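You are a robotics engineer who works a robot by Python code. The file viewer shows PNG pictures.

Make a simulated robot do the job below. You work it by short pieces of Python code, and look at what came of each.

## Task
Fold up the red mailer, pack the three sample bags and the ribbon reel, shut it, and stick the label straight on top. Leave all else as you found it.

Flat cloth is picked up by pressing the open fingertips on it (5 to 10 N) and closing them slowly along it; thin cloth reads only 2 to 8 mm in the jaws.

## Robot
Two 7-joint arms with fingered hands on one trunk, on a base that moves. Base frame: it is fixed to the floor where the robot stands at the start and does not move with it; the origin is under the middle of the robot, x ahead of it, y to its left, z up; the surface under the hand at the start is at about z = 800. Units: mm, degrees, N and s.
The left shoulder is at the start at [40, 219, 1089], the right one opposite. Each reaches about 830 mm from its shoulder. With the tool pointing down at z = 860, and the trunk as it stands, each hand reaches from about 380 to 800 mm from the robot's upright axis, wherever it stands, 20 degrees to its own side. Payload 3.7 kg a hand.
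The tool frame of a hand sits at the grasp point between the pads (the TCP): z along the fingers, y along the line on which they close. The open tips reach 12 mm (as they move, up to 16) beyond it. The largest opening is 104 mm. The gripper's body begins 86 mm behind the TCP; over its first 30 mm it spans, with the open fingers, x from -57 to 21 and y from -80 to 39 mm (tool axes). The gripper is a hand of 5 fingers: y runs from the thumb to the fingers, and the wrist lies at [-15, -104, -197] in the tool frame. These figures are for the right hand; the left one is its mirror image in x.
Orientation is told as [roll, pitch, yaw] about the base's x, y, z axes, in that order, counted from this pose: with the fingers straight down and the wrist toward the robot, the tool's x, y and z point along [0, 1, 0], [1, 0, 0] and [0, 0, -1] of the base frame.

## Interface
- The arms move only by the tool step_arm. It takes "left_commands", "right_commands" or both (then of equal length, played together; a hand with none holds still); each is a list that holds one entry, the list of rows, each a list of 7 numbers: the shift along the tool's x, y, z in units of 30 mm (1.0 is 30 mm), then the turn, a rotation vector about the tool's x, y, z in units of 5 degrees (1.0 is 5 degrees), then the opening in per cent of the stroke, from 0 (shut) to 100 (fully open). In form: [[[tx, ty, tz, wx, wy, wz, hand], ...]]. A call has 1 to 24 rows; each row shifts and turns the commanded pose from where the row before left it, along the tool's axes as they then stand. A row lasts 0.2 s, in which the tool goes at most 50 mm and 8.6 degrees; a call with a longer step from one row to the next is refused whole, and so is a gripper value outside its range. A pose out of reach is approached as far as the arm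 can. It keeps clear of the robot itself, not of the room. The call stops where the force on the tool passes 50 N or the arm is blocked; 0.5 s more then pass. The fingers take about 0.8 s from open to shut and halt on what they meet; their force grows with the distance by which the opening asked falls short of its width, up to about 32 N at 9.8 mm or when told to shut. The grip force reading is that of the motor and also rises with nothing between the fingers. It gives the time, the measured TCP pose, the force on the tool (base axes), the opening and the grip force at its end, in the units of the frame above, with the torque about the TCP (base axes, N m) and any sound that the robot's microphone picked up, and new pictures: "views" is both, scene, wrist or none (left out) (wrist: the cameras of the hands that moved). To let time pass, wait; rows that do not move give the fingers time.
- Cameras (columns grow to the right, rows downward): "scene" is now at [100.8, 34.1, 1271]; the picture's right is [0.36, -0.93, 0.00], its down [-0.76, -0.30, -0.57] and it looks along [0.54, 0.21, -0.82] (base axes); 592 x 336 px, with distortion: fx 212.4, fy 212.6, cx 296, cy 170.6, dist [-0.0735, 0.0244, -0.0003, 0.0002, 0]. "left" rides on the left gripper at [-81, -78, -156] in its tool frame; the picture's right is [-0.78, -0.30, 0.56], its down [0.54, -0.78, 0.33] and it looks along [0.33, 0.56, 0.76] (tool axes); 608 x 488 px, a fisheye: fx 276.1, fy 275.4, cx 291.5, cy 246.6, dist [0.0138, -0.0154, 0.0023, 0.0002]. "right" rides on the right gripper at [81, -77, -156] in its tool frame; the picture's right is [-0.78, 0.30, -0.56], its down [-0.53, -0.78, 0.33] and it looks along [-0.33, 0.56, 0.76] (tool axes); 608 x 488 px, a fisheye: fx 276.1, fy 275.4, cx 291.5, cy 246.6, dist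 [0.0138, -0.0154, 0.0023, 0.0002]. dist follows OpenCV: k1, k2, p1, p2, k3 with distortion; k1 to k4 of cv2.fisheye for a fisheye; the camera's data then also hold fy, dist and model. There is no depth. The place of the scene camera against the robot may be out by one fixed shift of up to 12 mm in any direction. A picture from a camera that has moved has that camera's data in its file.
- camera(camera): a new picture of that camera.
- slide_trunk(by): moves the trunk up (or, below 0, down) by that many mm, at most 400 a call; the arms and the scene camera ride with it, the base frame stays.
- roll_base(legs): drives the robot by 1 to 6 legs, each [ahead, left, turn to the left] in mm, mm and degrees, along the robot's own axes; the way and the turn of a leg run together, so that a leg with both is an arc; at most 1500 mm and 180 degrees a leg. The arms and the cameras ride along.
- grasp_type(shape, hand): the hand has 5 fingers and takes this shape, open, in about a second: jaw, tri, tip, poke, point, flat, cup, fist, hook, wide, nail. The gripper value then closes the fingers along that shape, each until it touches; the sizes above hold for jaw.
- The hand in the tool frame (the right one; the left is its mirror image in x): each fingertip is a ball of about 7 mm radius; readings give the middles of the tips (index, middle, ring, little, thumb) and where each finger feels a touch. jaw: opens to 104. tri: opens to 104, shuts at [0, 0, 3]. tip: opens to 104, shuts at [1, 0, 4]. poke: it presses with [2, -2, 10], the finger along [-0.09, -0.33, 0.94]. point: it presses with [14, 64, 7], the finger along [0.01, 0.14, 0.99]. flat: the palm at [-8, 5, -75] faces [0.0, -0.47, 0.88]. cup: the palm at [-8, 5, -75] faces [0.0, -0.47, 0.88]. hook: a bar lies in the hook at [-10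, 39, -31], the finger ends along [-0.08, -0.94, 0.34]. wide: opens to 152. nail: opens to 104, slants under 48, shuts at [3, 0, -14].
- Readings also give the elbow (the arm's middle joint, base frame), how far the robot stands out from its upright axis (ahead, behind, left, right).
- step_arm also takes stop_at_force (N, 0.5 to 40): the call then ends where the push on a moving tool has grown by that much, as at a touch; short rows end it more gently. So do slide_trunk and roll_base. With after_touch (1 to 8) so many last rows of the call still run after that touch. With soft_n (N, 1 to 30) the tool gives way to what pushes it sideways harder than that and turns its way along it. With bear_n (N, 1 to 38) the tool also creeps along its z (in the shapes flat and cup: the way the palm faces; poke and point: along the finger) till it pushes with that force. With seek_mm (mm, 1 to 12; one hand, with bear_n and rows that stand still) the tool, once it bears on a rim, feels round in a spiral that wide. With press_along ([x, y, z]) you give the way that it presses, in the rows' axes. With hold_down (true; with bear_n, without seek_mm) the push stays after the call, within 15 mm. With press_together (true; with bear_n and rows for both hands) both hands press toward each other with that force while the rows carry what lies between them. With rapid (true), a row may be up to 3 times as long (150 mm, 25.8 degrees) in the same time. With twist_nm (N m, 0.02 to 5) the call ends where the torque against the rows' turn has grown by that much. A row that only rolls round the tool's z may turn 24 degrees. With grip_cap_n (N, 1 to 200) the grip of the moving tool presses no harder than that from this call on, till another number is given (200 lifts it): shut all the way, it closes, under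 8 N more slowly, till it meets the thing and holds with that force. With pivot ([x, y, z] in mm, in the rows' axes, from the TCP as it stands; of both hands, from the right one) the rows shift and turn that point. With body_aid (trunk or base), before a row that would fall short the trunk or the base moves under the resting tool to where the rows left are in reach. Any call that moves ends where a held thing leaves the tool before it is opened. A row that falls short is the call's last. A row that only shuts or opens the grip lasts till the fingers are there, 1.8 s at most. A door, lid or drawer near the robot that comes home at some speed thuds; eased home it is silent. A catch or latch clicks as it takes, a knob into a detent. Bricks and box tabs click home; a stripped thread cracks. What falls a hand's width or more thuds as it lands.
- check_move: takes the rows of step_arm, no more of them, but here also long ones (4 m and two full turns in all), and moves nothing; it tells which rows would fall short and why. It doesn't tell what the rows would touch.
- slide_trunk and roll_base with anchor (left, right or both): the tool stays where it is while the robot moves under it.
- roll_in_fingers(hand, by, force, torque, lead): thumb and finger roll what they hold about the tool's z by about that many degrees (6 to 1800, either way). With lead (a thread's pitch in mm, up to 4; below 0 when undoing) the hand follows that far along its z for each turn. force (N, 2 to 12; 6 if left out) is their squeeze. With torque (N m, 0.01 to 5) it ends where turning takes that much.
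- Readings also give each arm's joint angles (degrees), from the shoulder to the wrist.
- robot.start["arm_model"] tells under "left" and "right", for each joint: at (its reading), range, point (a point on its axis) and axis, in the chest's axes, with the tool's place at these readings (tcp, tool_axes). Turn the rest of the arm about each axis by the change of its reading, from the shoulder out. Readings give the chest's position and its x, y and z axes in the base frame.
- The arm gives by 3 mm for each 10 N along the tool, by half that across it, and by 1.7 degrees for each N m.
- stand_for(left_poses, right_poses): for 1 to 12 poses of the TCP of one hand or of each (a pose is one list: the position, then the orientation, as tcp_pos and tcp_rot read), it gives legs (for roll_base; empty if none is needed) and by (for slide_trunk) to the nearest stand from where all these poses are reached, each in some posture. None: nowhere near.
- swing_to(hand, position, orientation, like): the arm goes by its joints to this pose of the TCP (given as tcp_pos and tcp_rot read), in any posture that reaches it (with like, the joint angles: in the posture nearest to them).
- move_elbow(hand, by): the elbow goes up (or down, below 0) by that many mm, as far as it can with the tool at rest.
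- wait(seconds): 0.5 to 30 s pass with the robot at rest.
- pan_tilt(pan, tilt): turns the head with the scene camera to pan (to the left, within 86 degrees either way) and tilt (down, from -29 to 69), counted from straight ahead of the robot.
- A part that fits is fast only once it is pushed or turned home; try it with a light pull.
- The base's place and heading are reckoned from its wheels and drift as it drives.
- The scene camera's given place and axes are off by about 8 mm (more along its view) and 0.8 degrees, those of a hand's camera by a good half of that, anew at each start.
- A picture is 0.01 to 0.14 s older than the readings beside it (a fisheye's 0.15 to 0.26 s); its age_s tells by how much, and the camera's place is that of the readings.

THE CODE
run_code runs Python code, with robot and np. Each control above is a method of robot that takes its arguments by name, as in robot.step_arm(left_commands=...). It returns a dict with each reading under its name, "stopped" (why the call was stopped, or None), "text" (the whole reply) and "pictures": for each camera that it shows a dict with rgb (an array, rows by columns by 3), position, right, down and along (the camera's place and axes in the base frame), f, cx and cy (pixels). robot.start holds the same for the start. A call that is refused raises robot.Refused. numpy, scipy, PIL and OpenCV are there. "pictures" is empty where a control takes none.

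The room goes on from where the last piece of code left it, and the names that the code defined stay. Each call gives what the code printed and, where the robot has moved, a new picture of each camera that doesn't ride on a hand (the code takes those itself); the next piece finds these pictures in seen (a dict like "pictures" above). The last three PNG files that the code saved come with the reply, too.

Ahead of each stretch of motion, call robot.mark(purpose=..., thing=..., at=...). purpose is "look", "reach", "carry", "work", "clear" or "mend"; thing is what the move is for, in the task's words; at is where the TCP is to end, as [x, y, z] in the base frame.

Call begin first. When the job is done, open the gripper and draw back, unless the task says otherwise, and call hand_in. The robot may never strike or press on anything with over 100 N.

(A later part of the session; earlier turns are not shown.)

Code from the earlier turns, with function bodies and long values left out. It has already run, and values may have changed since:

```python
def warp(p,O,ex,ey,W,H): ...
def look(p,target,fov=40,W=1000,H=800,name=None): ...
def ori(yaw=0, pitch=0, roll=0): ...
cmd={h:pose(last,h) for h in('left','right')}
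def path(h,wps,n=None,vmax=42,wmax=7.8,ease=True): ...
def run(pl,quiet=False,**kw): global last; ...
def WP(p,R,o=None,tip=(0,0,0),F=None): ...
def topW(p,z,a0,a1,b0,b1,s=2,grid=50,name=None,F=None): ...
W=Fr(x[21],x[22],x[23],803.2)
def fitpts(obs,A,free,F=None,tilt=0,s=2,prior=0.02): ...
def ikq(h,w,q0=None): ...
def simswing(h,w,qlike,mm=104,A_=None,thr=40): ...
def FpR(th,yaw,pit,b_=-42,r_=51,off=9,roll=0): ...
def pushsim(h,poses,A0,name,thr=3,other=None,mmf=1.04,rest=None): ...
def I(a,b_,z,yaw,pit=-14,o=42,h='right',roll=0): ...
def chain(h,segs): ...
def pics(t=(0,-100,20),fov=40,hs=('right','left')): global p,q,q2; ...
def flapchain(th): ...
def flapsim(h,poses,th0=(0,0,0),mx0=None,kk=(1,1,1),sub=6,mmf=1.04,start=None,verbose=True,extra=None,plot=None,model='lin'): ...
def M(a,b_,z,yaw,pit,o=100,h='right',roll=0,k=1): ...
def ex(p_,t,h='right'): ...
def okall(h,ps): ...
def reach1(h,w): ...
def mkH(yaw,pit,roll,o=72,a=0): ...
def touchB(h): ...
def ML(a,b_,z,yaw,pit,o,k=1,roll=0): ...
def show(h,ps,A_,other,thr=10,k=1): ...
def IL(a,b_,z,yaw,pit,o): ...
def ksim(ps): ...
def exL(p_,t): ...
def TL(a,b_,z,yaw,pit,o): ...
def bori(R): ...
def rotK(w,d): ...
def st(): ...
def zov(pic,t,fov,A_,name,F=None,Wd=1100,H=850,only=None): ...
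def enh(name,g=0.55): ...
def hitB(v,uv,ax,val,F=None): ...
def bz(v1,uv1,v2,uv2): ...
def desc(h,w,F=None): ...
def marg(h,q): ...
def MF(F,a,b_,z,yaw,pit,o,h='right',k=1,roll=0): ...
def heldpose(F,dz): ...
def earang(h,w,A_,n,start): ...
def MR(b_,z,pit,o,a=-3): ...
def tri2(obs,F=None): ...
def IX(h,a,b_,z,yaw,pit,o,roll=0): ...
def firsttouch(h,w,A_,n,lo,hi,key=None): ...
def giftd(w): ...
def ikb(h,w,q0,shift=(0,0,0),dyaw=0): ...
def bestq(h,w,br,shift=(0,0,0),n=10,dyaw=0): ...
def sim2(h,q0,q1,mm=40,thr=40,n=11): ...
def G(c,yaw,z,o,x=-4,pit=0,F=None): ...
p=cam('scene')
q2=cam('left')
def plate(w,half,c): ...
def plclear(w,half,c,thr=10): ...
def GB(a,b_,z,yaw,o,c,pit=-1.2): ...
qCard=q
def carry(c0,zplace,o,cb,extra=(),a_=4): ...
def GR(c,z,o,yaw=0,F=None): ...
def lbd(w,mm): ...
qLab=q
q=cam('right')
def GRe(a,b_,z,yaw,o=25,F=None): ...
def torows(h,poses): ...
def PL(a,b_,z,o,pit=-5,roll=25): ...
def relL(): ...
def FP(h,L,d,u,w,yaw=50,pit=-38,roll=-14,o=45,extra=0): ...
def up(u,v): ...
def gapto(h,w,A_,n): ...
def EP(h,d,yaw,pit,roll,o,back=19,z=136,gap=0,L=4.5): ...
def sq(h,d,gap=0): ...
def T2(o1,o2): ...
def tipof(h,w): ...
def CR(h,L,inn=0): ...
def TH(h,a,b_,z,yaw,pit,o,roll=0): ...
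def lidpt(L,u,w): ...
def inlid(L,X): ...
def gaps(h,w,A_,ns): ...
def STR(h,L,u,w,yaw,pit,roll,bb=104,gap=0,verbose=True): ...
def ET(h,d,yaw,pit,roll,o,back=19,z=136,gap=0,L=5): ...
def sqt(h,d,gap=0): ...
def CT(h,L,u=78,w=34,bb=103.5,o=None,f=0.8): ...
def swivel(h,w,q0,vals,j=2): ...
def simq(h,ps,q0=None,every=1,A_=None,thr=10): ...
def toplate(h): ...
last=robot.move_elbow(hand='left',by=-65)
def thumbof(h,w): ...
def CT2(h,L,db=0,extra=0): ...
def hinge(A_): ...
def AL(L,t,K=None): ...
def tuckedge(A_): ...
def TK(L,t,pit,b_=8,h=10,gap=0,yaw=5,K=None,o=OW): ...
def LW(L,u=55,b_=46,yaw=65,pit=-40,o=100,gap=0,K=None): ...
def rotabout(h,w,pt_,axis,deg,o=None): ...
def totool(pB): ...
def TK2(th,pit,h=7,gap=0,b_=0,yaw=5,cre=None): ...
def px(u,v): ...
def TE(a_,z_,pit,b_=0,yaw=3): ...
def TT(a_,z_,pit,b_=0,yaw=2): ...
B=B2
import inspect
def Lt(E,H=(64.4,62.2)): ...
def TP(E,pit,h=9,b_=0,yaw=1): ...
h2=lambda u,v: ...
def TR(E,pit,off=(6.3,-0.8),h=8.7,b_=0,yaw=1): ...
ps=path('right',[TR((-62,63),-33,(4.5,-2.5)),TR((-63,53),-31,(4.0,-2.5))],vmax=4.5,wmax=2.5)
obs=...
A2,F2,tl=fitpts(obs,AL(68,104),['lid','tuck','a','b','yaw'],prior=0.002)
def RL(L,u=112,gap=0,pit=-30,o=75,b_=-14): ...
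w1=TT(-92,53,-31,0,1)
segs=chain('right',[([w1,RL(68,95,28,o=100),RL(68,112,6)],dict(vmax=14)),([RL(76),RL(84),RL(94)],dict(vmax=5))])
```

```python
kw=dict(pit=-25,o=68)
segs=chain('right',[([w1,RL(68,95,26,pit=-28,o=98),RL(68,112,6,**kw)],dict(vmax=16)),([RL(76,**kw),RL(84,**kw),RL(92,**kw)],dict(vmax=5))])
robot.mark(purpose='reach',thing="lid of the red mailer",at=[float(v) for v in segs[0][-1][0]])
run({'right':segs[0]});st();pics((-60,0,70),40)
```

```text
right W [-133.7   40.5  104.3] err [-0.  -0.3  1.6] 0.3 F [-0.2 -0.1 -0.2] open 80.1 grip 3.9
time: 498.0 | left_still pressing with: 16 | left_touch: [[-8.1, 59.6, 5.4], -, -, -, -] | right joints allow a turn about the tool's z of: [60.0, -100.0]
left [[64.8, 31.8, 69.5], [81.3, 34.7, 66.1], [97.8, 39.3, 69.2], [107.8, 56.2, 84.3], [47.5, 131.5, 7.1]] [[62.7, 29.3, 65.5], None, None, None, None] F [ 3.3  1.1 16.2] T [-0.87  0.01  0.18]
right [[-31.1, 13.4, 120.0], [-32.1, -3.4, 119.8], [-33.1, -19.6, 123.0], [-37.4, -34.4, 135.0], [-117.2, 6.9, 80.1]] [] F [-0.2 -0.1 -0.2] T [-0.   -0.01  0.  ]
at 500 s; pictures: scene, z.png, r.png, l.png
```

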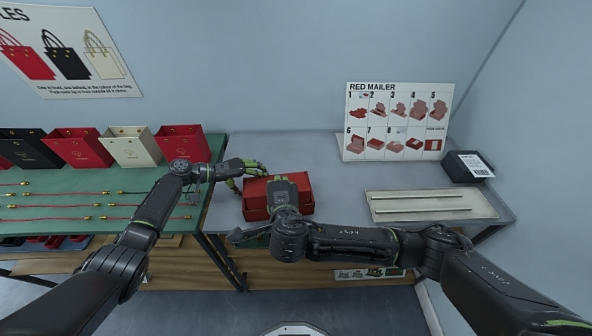

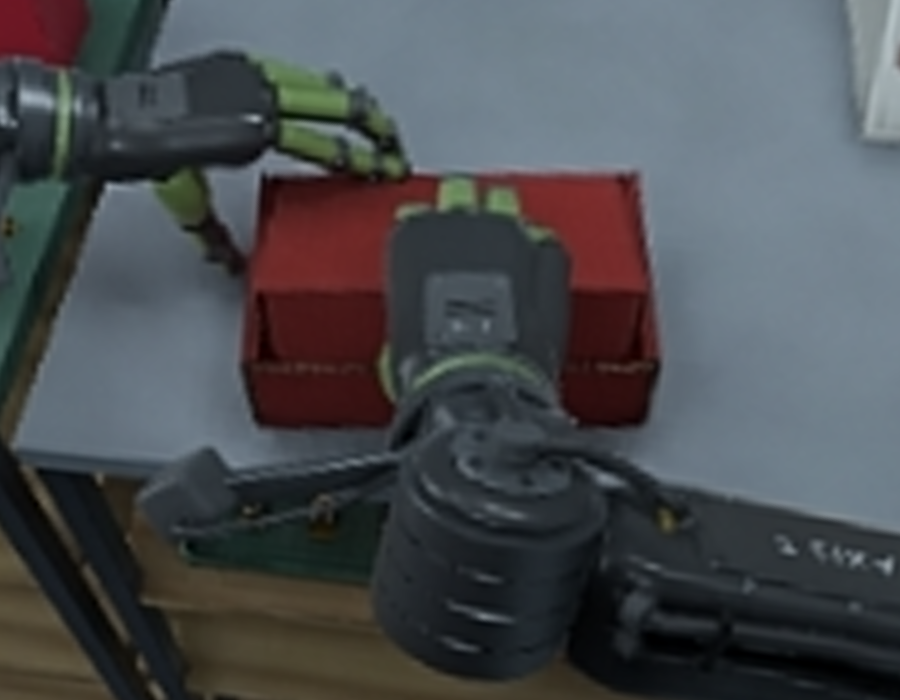

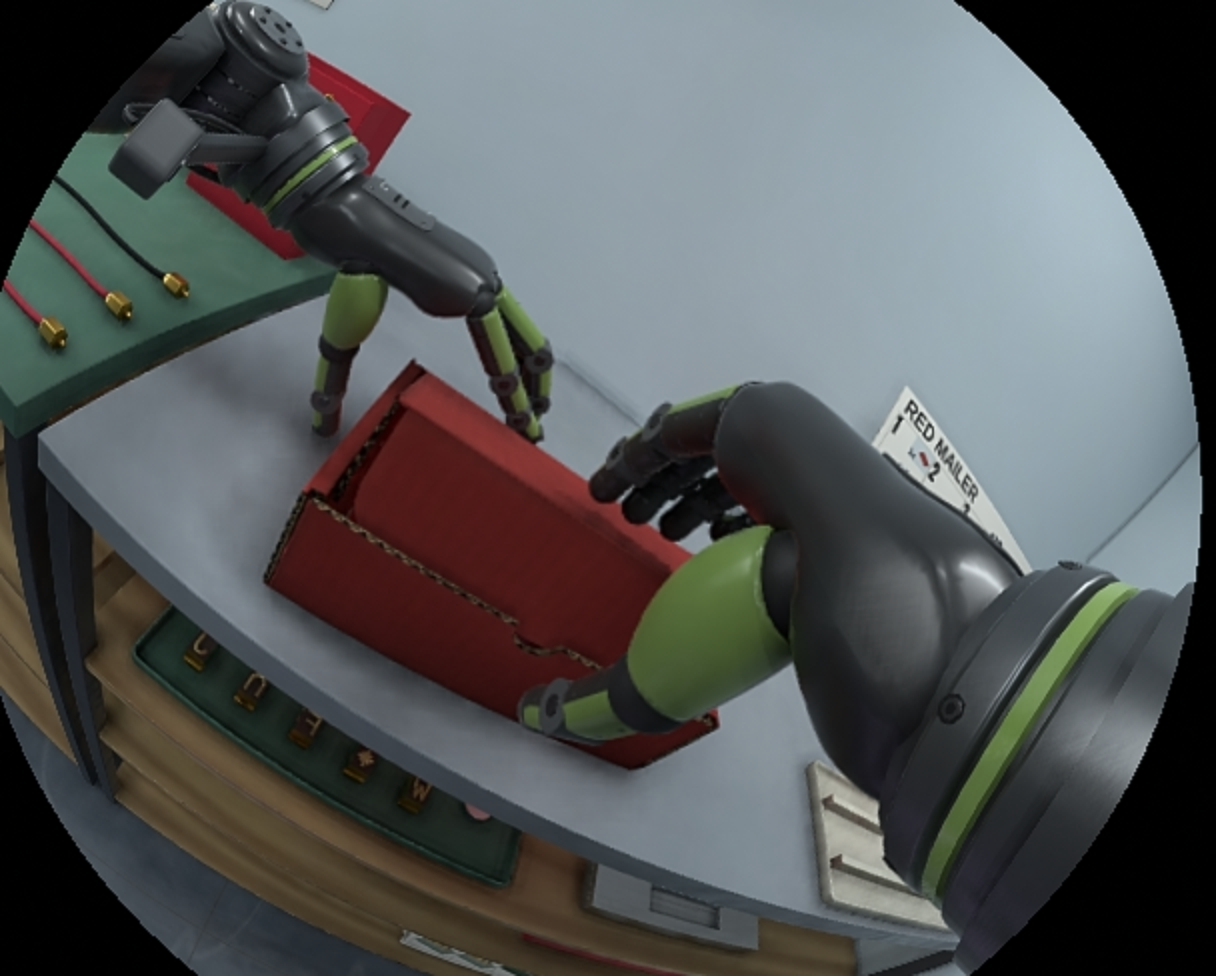

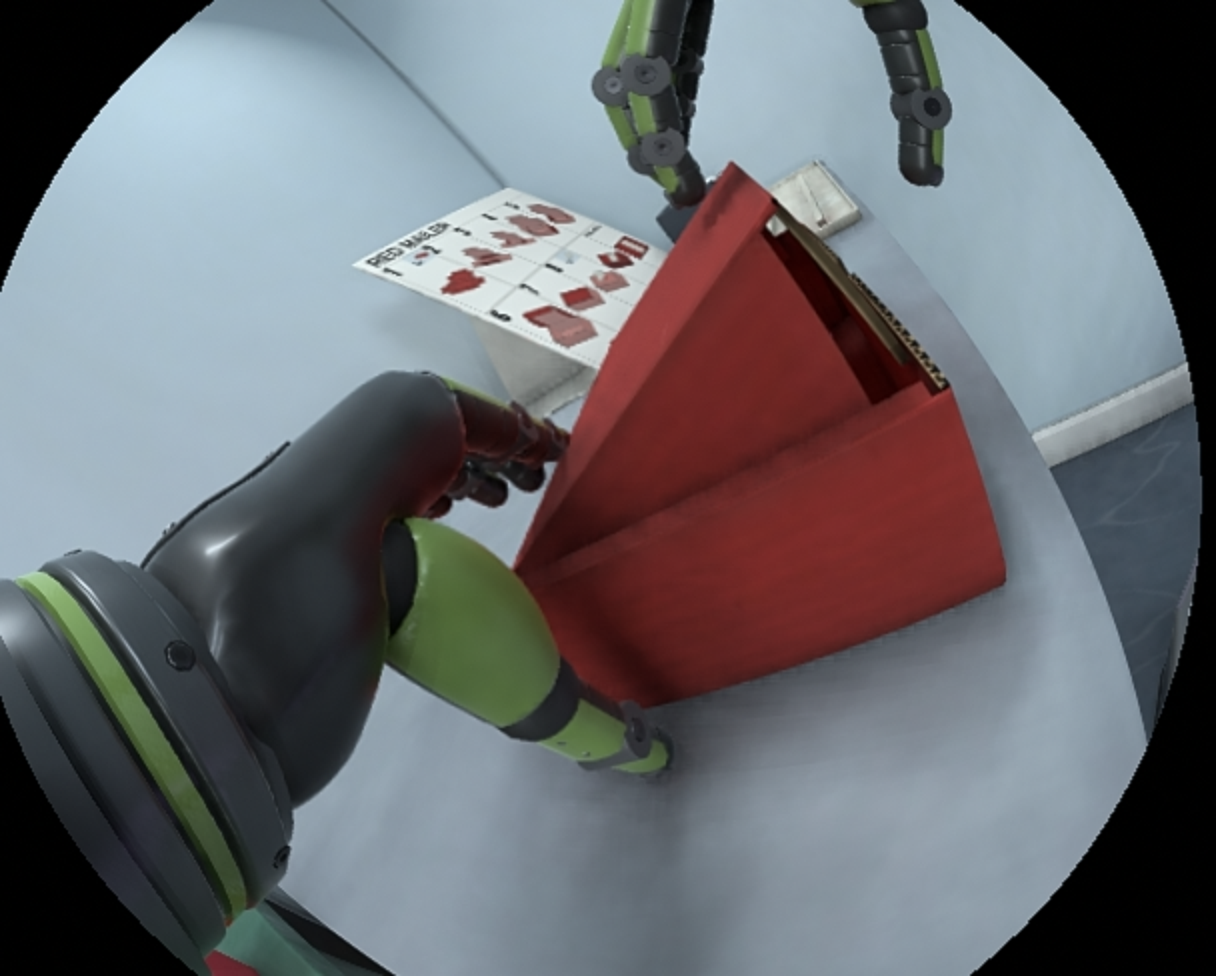

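```python
ps=segs[1]
robot.mark(purpose='work',thing="shut the lid of the red mailer",at=[float(v) for v in ps[-1][0]])
run({'right':ps},stop_at_force=9);st();pics((-30,0,60),40)
```

```text
right W [-146.7   38.6   53.2] err [ 0.6 -0.7  1.4] 0.3 F [0.4 1.6 2.5] open 72.5 grip 0.1
time: 502.8 | left_still pressing with: 16 | left_touch: [[-6.4, 57.3, 5.2], -, -, -, [-3.3, -67.0, 7.1]] | right_touch: [-, [-11.4, 42.3, 11.8], -, -, -] | right joints allow a turn about the tool's z of: [70.0, -110.0]
left [[61.8, 31.8, 65.6], [79.2, 35.6, 63.2], [95.8, 40.1, 66.4], [105.8, 56.9, 81.6], [46.0, 133.0, 4.8]] [[61.9, 32.7, 61.5], None, None, None, [41.8, 136.5, -4.0]] F [ 2.4  1.8 14.9] T [-0.66 -0.07  0.06]
right [[-46.9, 13.4, 67.3], [-46.1, -2.8, 67.2], [-47.1, -19.5, 71.6], [-50.5, -34.8, 84.0], [-123.9, 5.8, 31.0]] [None, [-43.1, -4.0, 60.5], None, None, None] F [0.5 1.5 2.5] T [-0.06 -0.1   0.05]
at 504 s; pictures: scene, z.png, r.png, l.png
```

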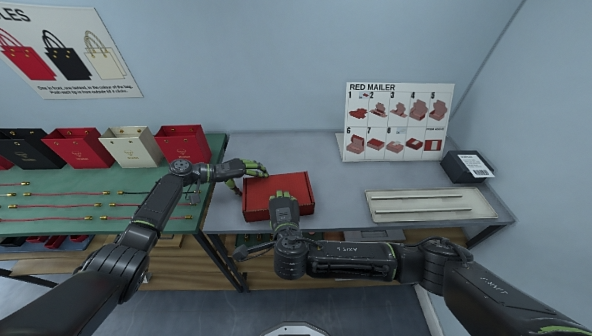

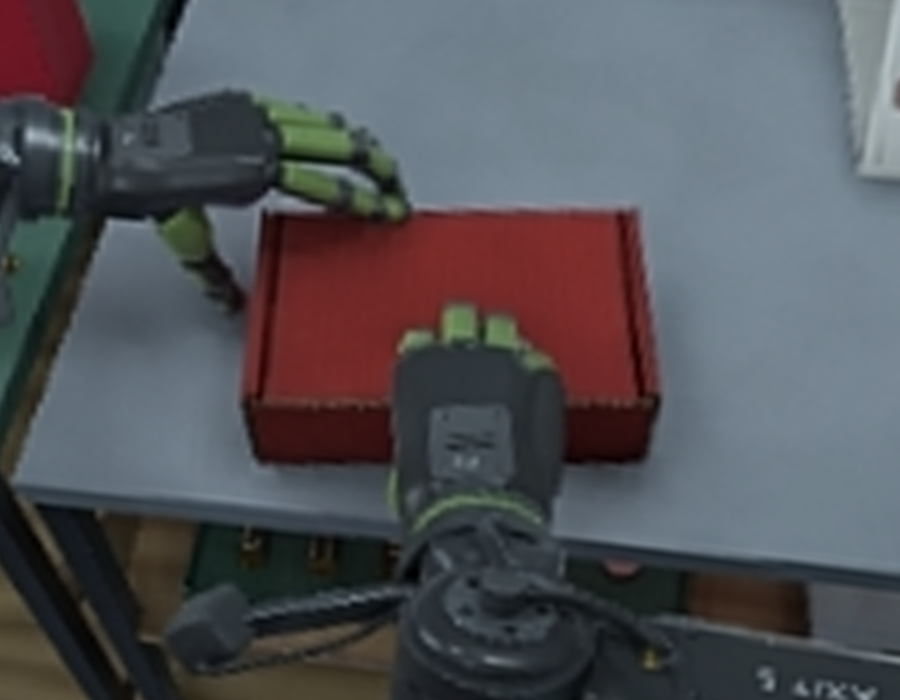

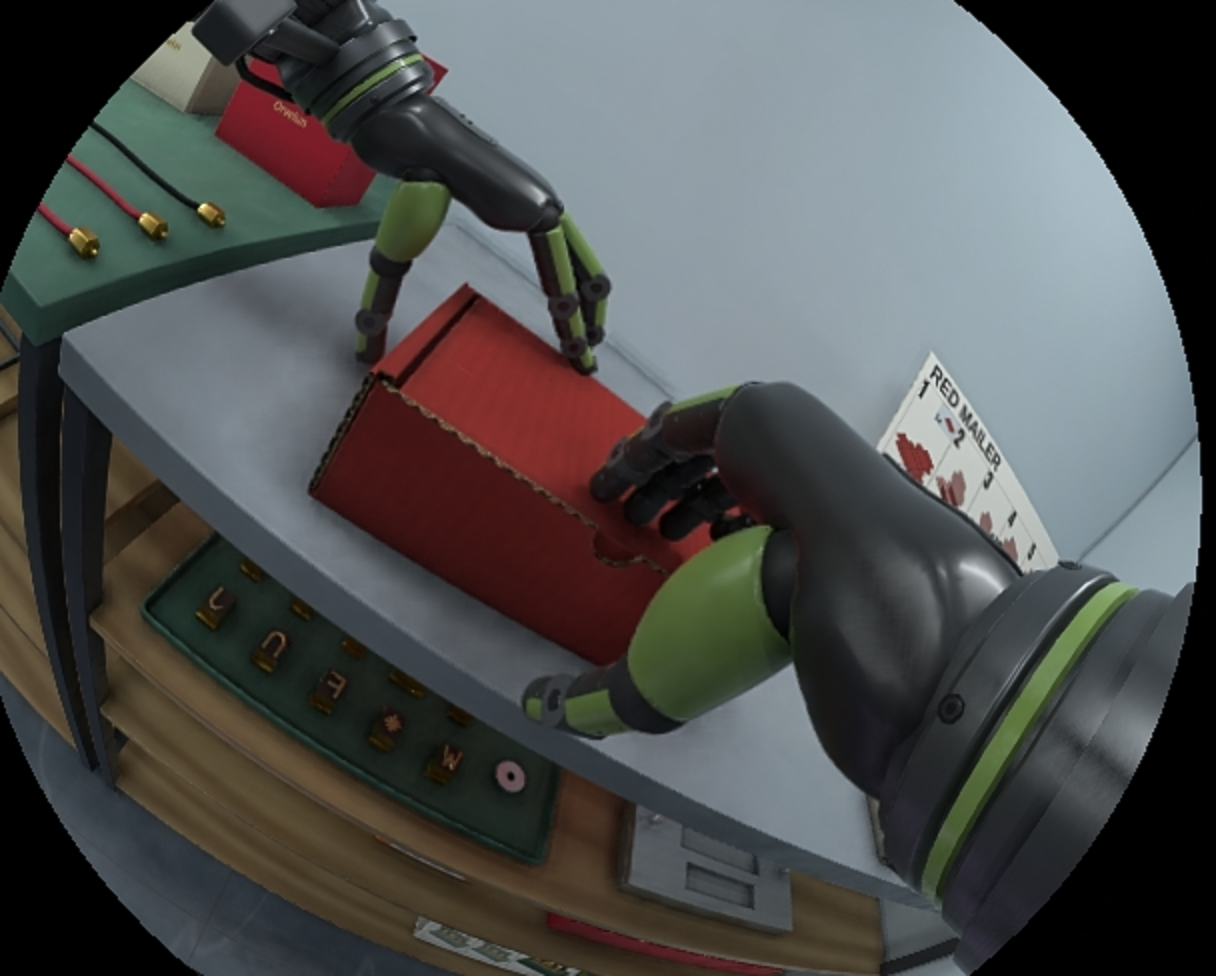

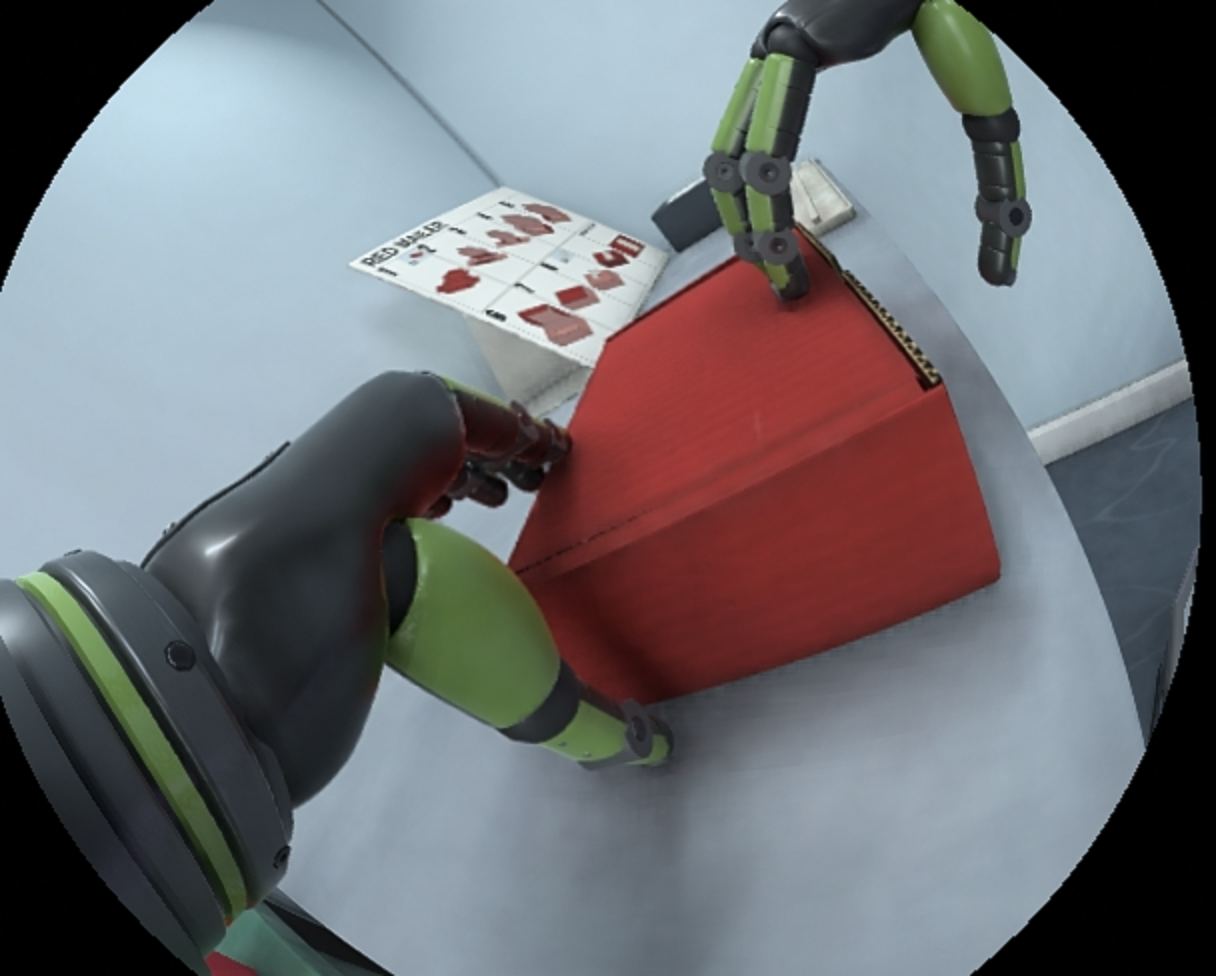

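```python
print(qCard['position'],W.inv(qCard['position']),W.inv(qLab['position']))
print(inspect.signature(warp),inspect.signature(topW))
v=look(qCard,W.p((165,-530,75)),38,1200,900,'c1.png')
v=look(qLab,W.p((20,-670,70)),38,1200,900,'c2.png')
v=look(p,W.p((20,-670,70)),22,1200,900,'c3.png')
```

```text
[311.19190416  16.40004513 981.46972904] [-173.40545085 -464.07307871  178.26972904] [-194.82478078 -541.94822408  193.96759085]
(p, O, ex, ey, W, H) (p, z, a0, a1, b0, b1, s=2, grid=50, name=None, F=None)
at 504 s; pictures: c1.png, c2.png, c3.png
```

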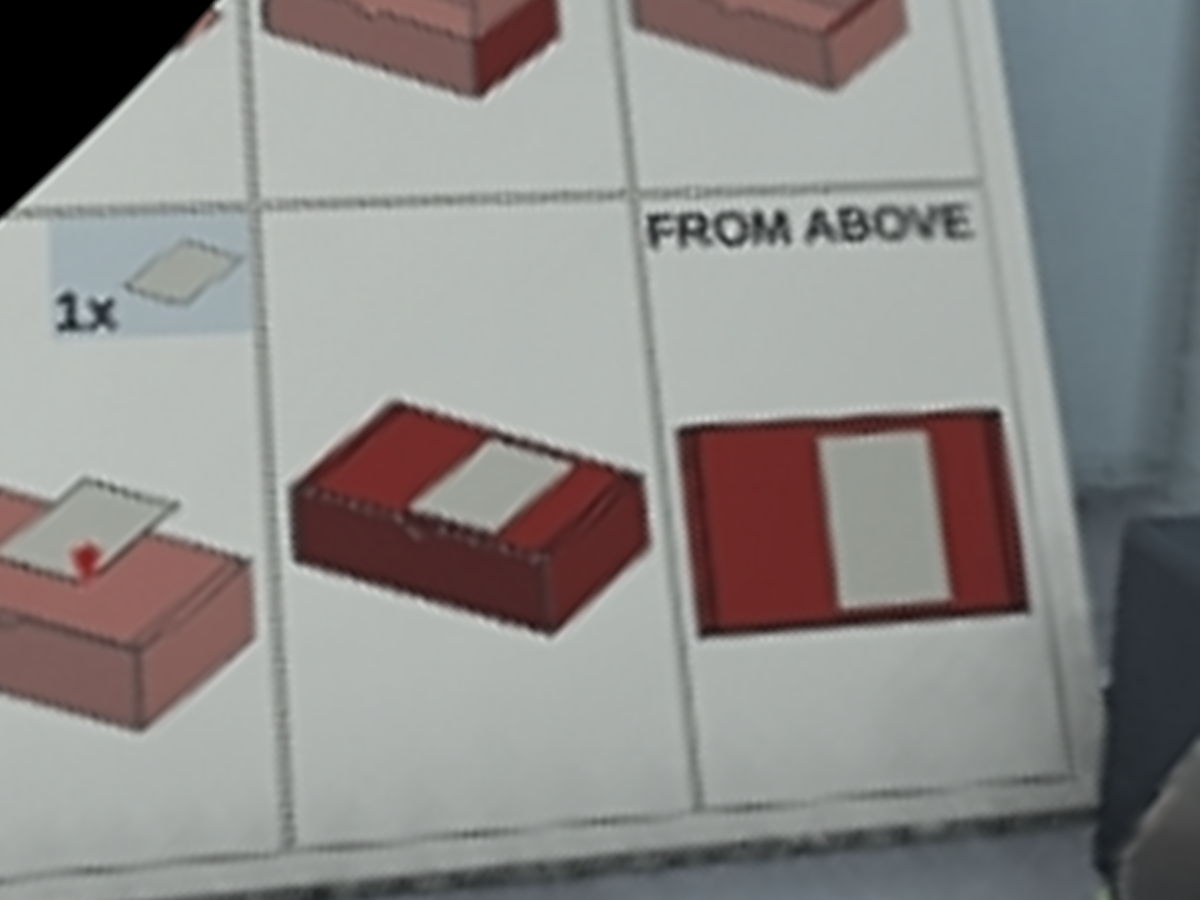

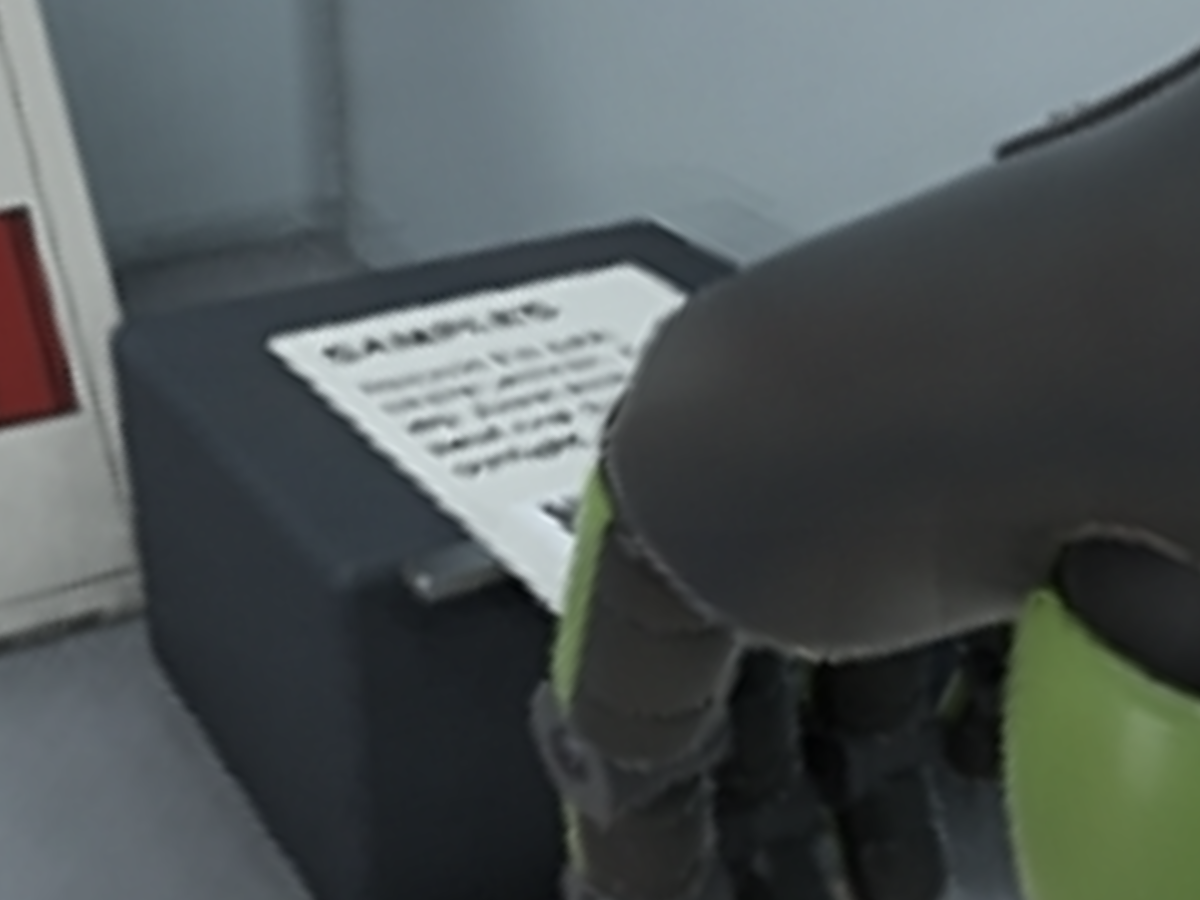

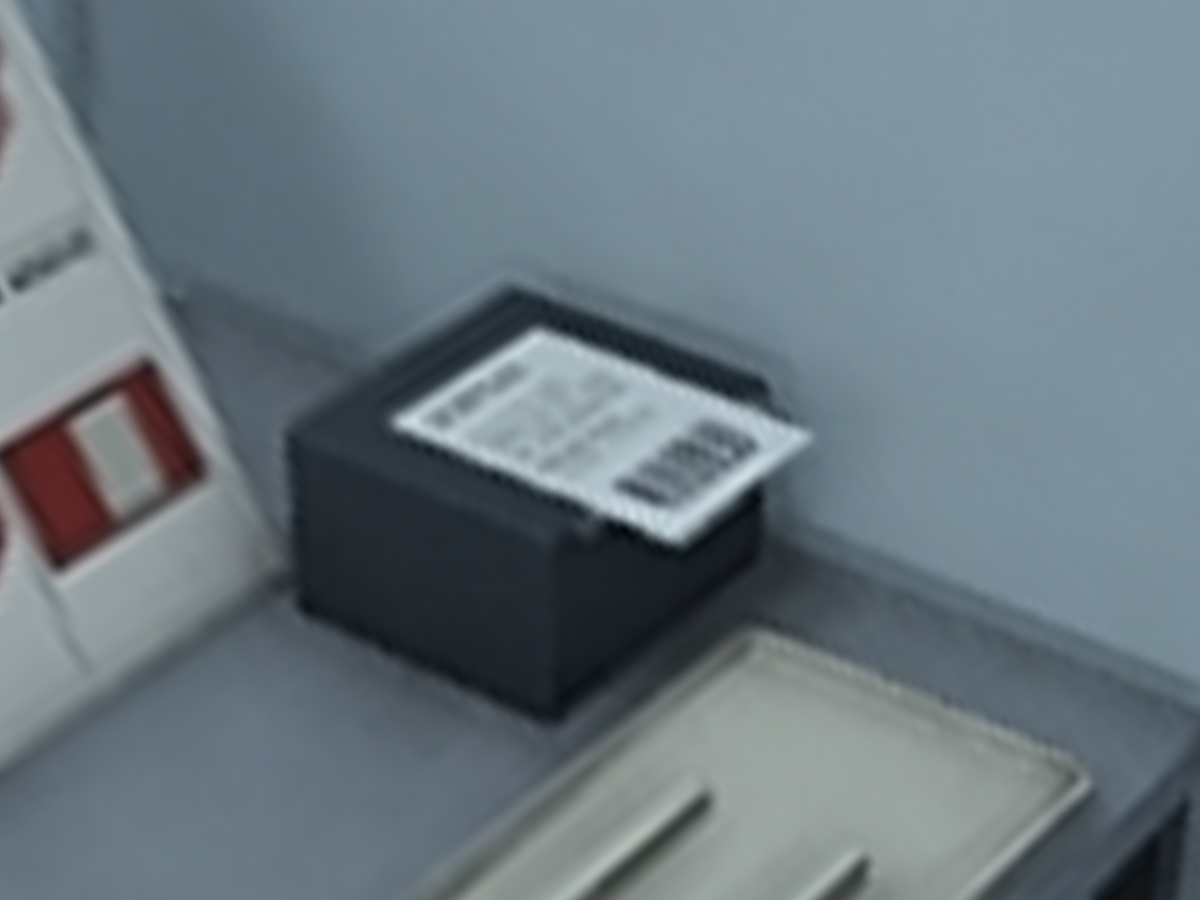

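```python
import cv2
Hh=cv2.getPerspectiveTransform(np.float32([(680,430),(1000,410),(1028,612),(700,635)]),np.float32([(67.5,108.5),(67.5,-108.5),(-67.5,-108.5),(-67.5,108.5)]))
print(np.round(cv2.perspectiveTransform(np.float32([[(817,437),(928,431),(951,598),(840,608)]]),Hh),1))
v2=look(qLab,W.p((20,-670,70)),38,1200,900);v3=look(p,W.p((20,-670,70)),22,1200,900)
print('BL',tri2([(v2,268,343),(v3,392,422)],W),'BR',tri2([(v2,628,263),(v3,540,327)],W))
print('disp top BL',tri2([(v2,115,335),(v3,287,432)],W),'BR',tri2([(v2,648,220),(v3,513,285)],W),'FL',tri2([(v2,345,583),(v3,553,540)],W),'bot BL',tri2([(v2,152,645),(v3,298,607)],W),'bar',tri2([(v2,422,585),(v3,592,525)],W))
for z_ in(70,75,80,85): print(z_,[hitB(v3,uv,2,z_,W)[:2].tolist() for uv in[(392,422),(540,327),(812,433),(680,545)]])
print([hitB(v3,uv,2,-2.5,W)[:2].tolist() for uv in[(298,607),(553,722),(762,560),(1195,715),(790,520),(170,290)]])
v1=look(qCard,W.p((20,-670,60)),40,1200,900,'c1.png');v4=look(q2,W.p((20,-670,50)),20,1200,900,'c2.png');v5=look(q,W.p((20,-670,50)),40,1200,900,'c3.png')
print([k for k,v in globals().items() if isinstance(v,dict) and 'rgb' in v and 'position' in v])
```

```text
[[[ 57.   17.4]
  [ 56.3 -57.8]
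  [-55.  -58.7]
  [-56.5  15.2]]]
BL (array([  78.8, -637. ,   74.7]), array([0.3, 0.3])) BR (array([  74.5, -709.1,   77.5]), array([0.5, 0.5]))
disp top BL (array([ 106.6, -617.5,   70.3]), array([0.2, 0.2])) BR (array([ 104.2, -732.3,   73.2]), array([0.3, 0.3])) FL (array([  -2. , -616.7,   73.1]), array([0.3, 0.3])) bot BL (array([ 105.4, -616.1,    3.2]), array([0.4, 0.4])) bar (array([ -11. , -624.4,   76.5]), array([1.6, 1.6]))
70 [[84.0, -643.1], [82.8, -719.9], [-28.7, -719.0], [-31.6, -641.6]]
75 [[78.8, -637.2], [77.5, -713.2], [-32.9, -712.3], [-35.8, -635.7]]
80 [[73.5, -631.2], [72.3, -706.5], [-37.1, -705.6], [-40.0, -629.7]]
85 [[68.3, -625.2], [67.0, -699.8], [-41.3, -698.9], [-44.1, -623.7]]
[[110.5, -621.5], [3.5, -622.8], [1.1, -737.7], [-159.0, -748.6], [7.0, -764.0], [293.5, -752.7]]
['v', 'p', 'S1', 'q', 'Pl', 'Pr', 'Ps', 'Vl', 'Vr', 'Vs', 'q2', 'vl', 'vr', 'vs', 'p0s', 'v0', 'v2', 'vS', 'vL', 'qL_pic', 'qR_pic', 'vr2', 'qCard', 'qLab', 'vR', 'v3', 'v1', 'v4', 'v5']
at 504 s; pictures: c1.png, c2.png, c3.png
```

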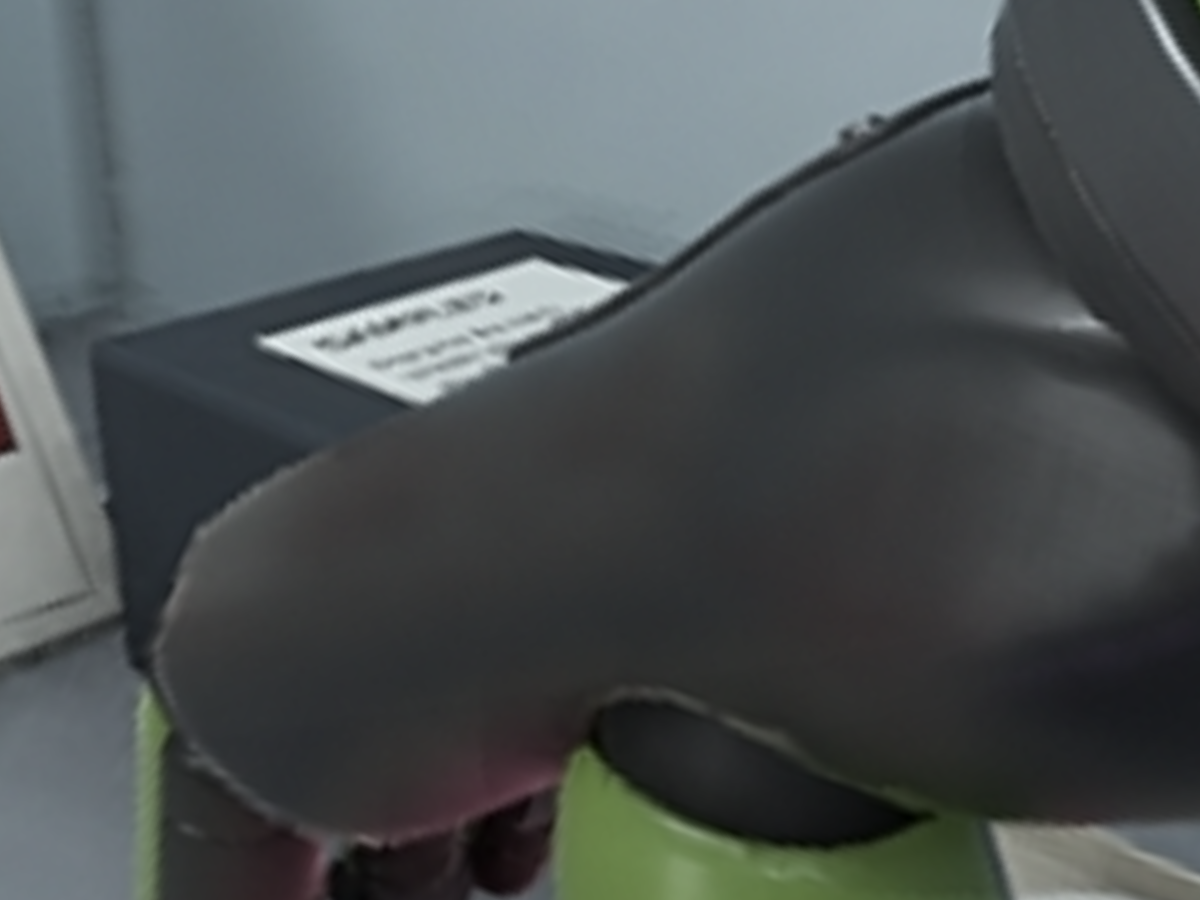

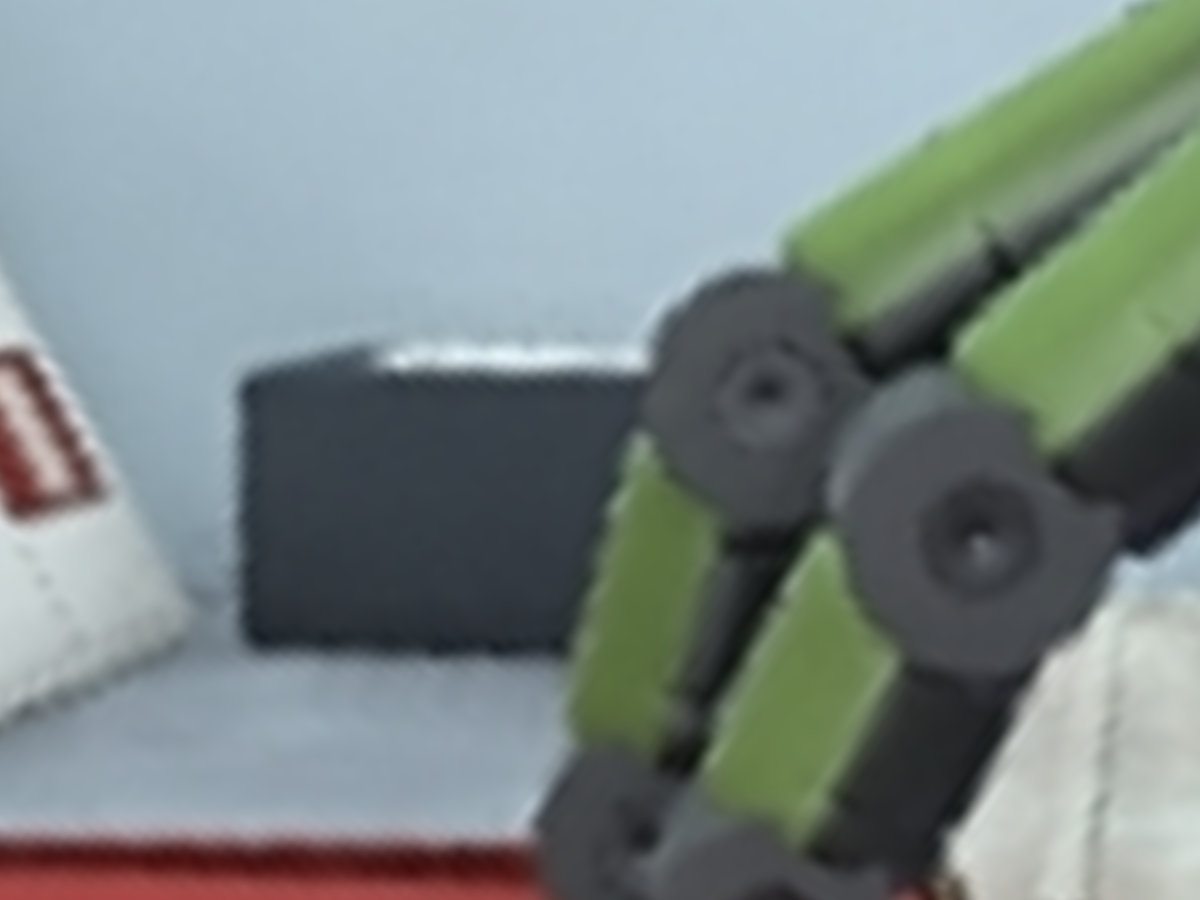

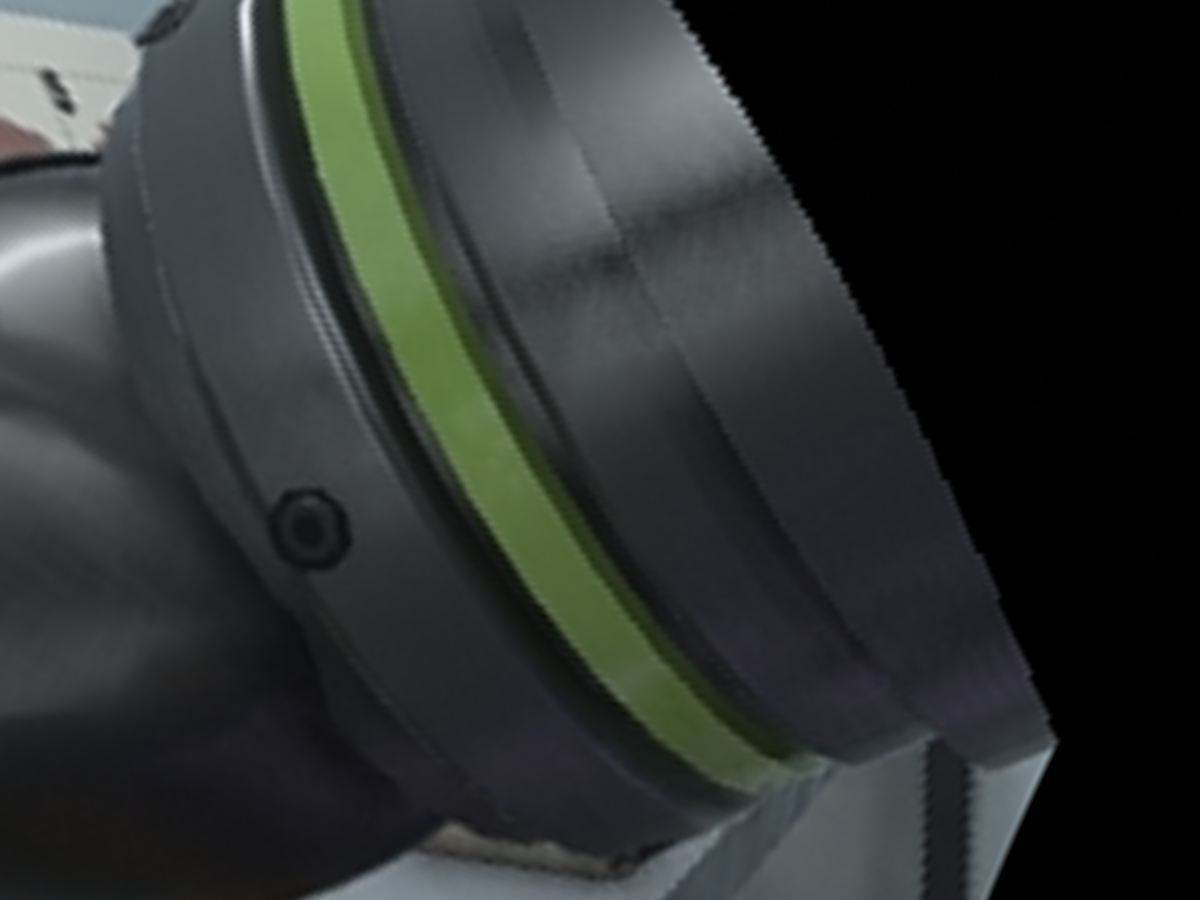

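```python
am=robot.start['arm_model']['right'];print([j['range'] for j in am['joints']] if 'joints' in am else am)
print(last['trunk travel left (down, up)'],last['right_joint angles'],last['left_joint angles'],W.inv(np.array(last['right_elbow'])),W.inv(np.array(last['chest position'])))
def RP(a_,b_,z_,pit=-72,yaw=-10,o=25,roll=0,F=None): return WP([a_,b_,z_],ori(yaw,pit,roll),o,(0,0,3),F or W)
def up(w,dz): return (w[0]+[0,0,dz],w[1],w[2])
q0=np.array(last['right_joint angles'])
for dT in (120,180,240):
  for yaw in(0,-12,-24):
    qq=q0.copy()
    for w in path('right',[up(RP(-110,-100,130,-60,yaw),dT),up(RP(-70,-660,80,-72,yaw),dT),up(RP(-23,-668,75,-72,yaw),dT)]): r1=ikq('right',w,qq);qq=r1[0]
    wr=W.inv(w[0]+w[1]@[-15,-104,-197]);d1=np.linalg.norm(wr-[-552,-219,419])
    qa=qq.copy();wa=w
    sv=cmd['right'];cmd['right']=w[:2]
    for w in path('right',[up(RP(-110,-600,110,-72,yaw),dT),up(RP(-45,-18,78,-72,yaw,F=B),dT)]): r2=ikq('right',w,qq);qq=r2[0]
    cmd['right']=sv;wr=W.inv(w[0]+w[1]@[-15,-104,-197]);d2=np.linalg.norm(wr-[-552,-219,419])
    print(dT,yaw,round(d1),np.round(qa),r1[1:],'|',round(d2),np.round(qq),r2[1:])
```

```text
{'at': [41.35, -15.41, -31.73, 103.26, -11.74, -114.78, 28.52], 'range': [[-66.0, 170.0], [-23.0, 147.0], [-147.0, 147.0], [2.0, 144.0], [-164.0, 164.0], [-115.0, 115.0], [-172.0, 172.0]], 'point': [[38.9, -153.3, 0.3], [38.9, -221.8, 0.1], [99.5, -196.4, -68.7], [252.0, -126.9, -215.7], [303.0, -79.0, -150.2], [379.6, 6.7, 12.4], [412.7, 6.8, -31.5]], 'axis': [[0.0, -1.0, -0.0025], [-0.75, 0.0016, -0.6615], [0.6377, 0.2675, -0.7224], [0.5439, -0.8204, 0.1763], [0.3847, 0.4305, 0.8165], [0.3807, -0.8798, 0.2845], [0.6021, 0.0024, -0.7984]], 'slides': [False, False, False, False, False, False, False], 'tcp': [484.1, 22.3, -184.8],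 'tool_axes': [[0.0006, 1.0, 0.0034], [1.0, -0.0006, 0.0004], [0.0004, 0.0034, -1.0]]}
[-461.0, 10.0] [41.1, 16.2, -86.1, 106.7, -19.3, -81.6, 82.5] [37.3, 21.5, -21.2, 52.7, 97.5, -67.1, -85.7] [-351.63145272 -290.98625704  188.        ] [-592.33567532    1.51257582  421.7       ]
120 0 614 [ 30.  71. -55.  65. -90. -43. 171.] (np.float64(29.40739228894273), np.float64(18.192076394962672)) | 398 [  9.   9. -53. 105. -91. -46.  90.] (np.float64(0.0006019289636617539), np.float64(0.00024392007476155693))
120 -12 581 [ 29.  68. -52.  61. -90. -44. 171.] (np.float64(14.842480928007532), np.float64(8.791681615480487)) | 421 [ 12.   2. -57.  99. -93. -61.  85.] (np.float64(0.0006674963796647373), np.float64(0.0002674338576305627))
120 -24 556 [ 41.  66. -71.  55. -79. -52. 171.] (np.float64(0.04887399342538807), np.float64(0.02683818813108234)) | 453 [ 36.   2. -84.  90. -73. -99.  85.] (np.float64(0.00075921408960457), np.float64(0.0002370885761287076))
180 0 591 [ 26.  76. -44.  70. -90. -37. 171.] (np.float64(25.28414552046733), np.float64(16.62155012103577)) | 362 [-65. 146.  42. 134. -25. -74. 129.] (np.float64(90.00344393358674), np.float64(25.270579820375747))
180 -12 557 [ 26.  73. -44.  67. -90. -38. 171.] (np.float64(10.72726602115143), np.float64(6.8268349000474275)) | 387 [ 14.   1. -56. 107. -85. -60.  72.] (np.float64(0.000652573037283206), np.float64(0.00028249718845278304))
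180 -24 530 [ 44.  74. -70.  66. -74. -48. 164.] (np.float64(0.0015469182180800618), np.float64(0.0003792421238062801)) | 421 [  43.    3.  -84.   99.  -68. -103.   76.] (np.float64(0.0006918408562749622), np.float64(0.00021392249404020964))
240 0 574 [ 20.  79. -30.  75. -90. -29. 171.] (np.float64(22.416866951346428), np.float64(15.367439070289862)) | 333 [-65. 146.  49. 135. -21. -77. 124.] (np.float64(71.05366716374837), np.float64(20.67062372529242))
240 -12 538 [ 23.  77. -34.  71. -90. -31. 171.] (np.float64(7.951365684480744), np.float64(5.313125124557974)) | 360 [  73.    9. -103.  114.  -40. -114.   90.] (np.float64(0.0005781381558351721), np.float64(0.0001725319227768179))
240 -24 511 [ 37.  78. -53.  73. -71. -39. 156.] (np.float64(0.001654224814704479), np.float64(0.0003636795143431898)) | 397 [  45.    1.  -78.  105.  -67. -101.   66.] (np.float64(0.000654555734538992), np.float64(0.00021119633644000514))
at 504 s; pictures: none, as the robot has not moved
```

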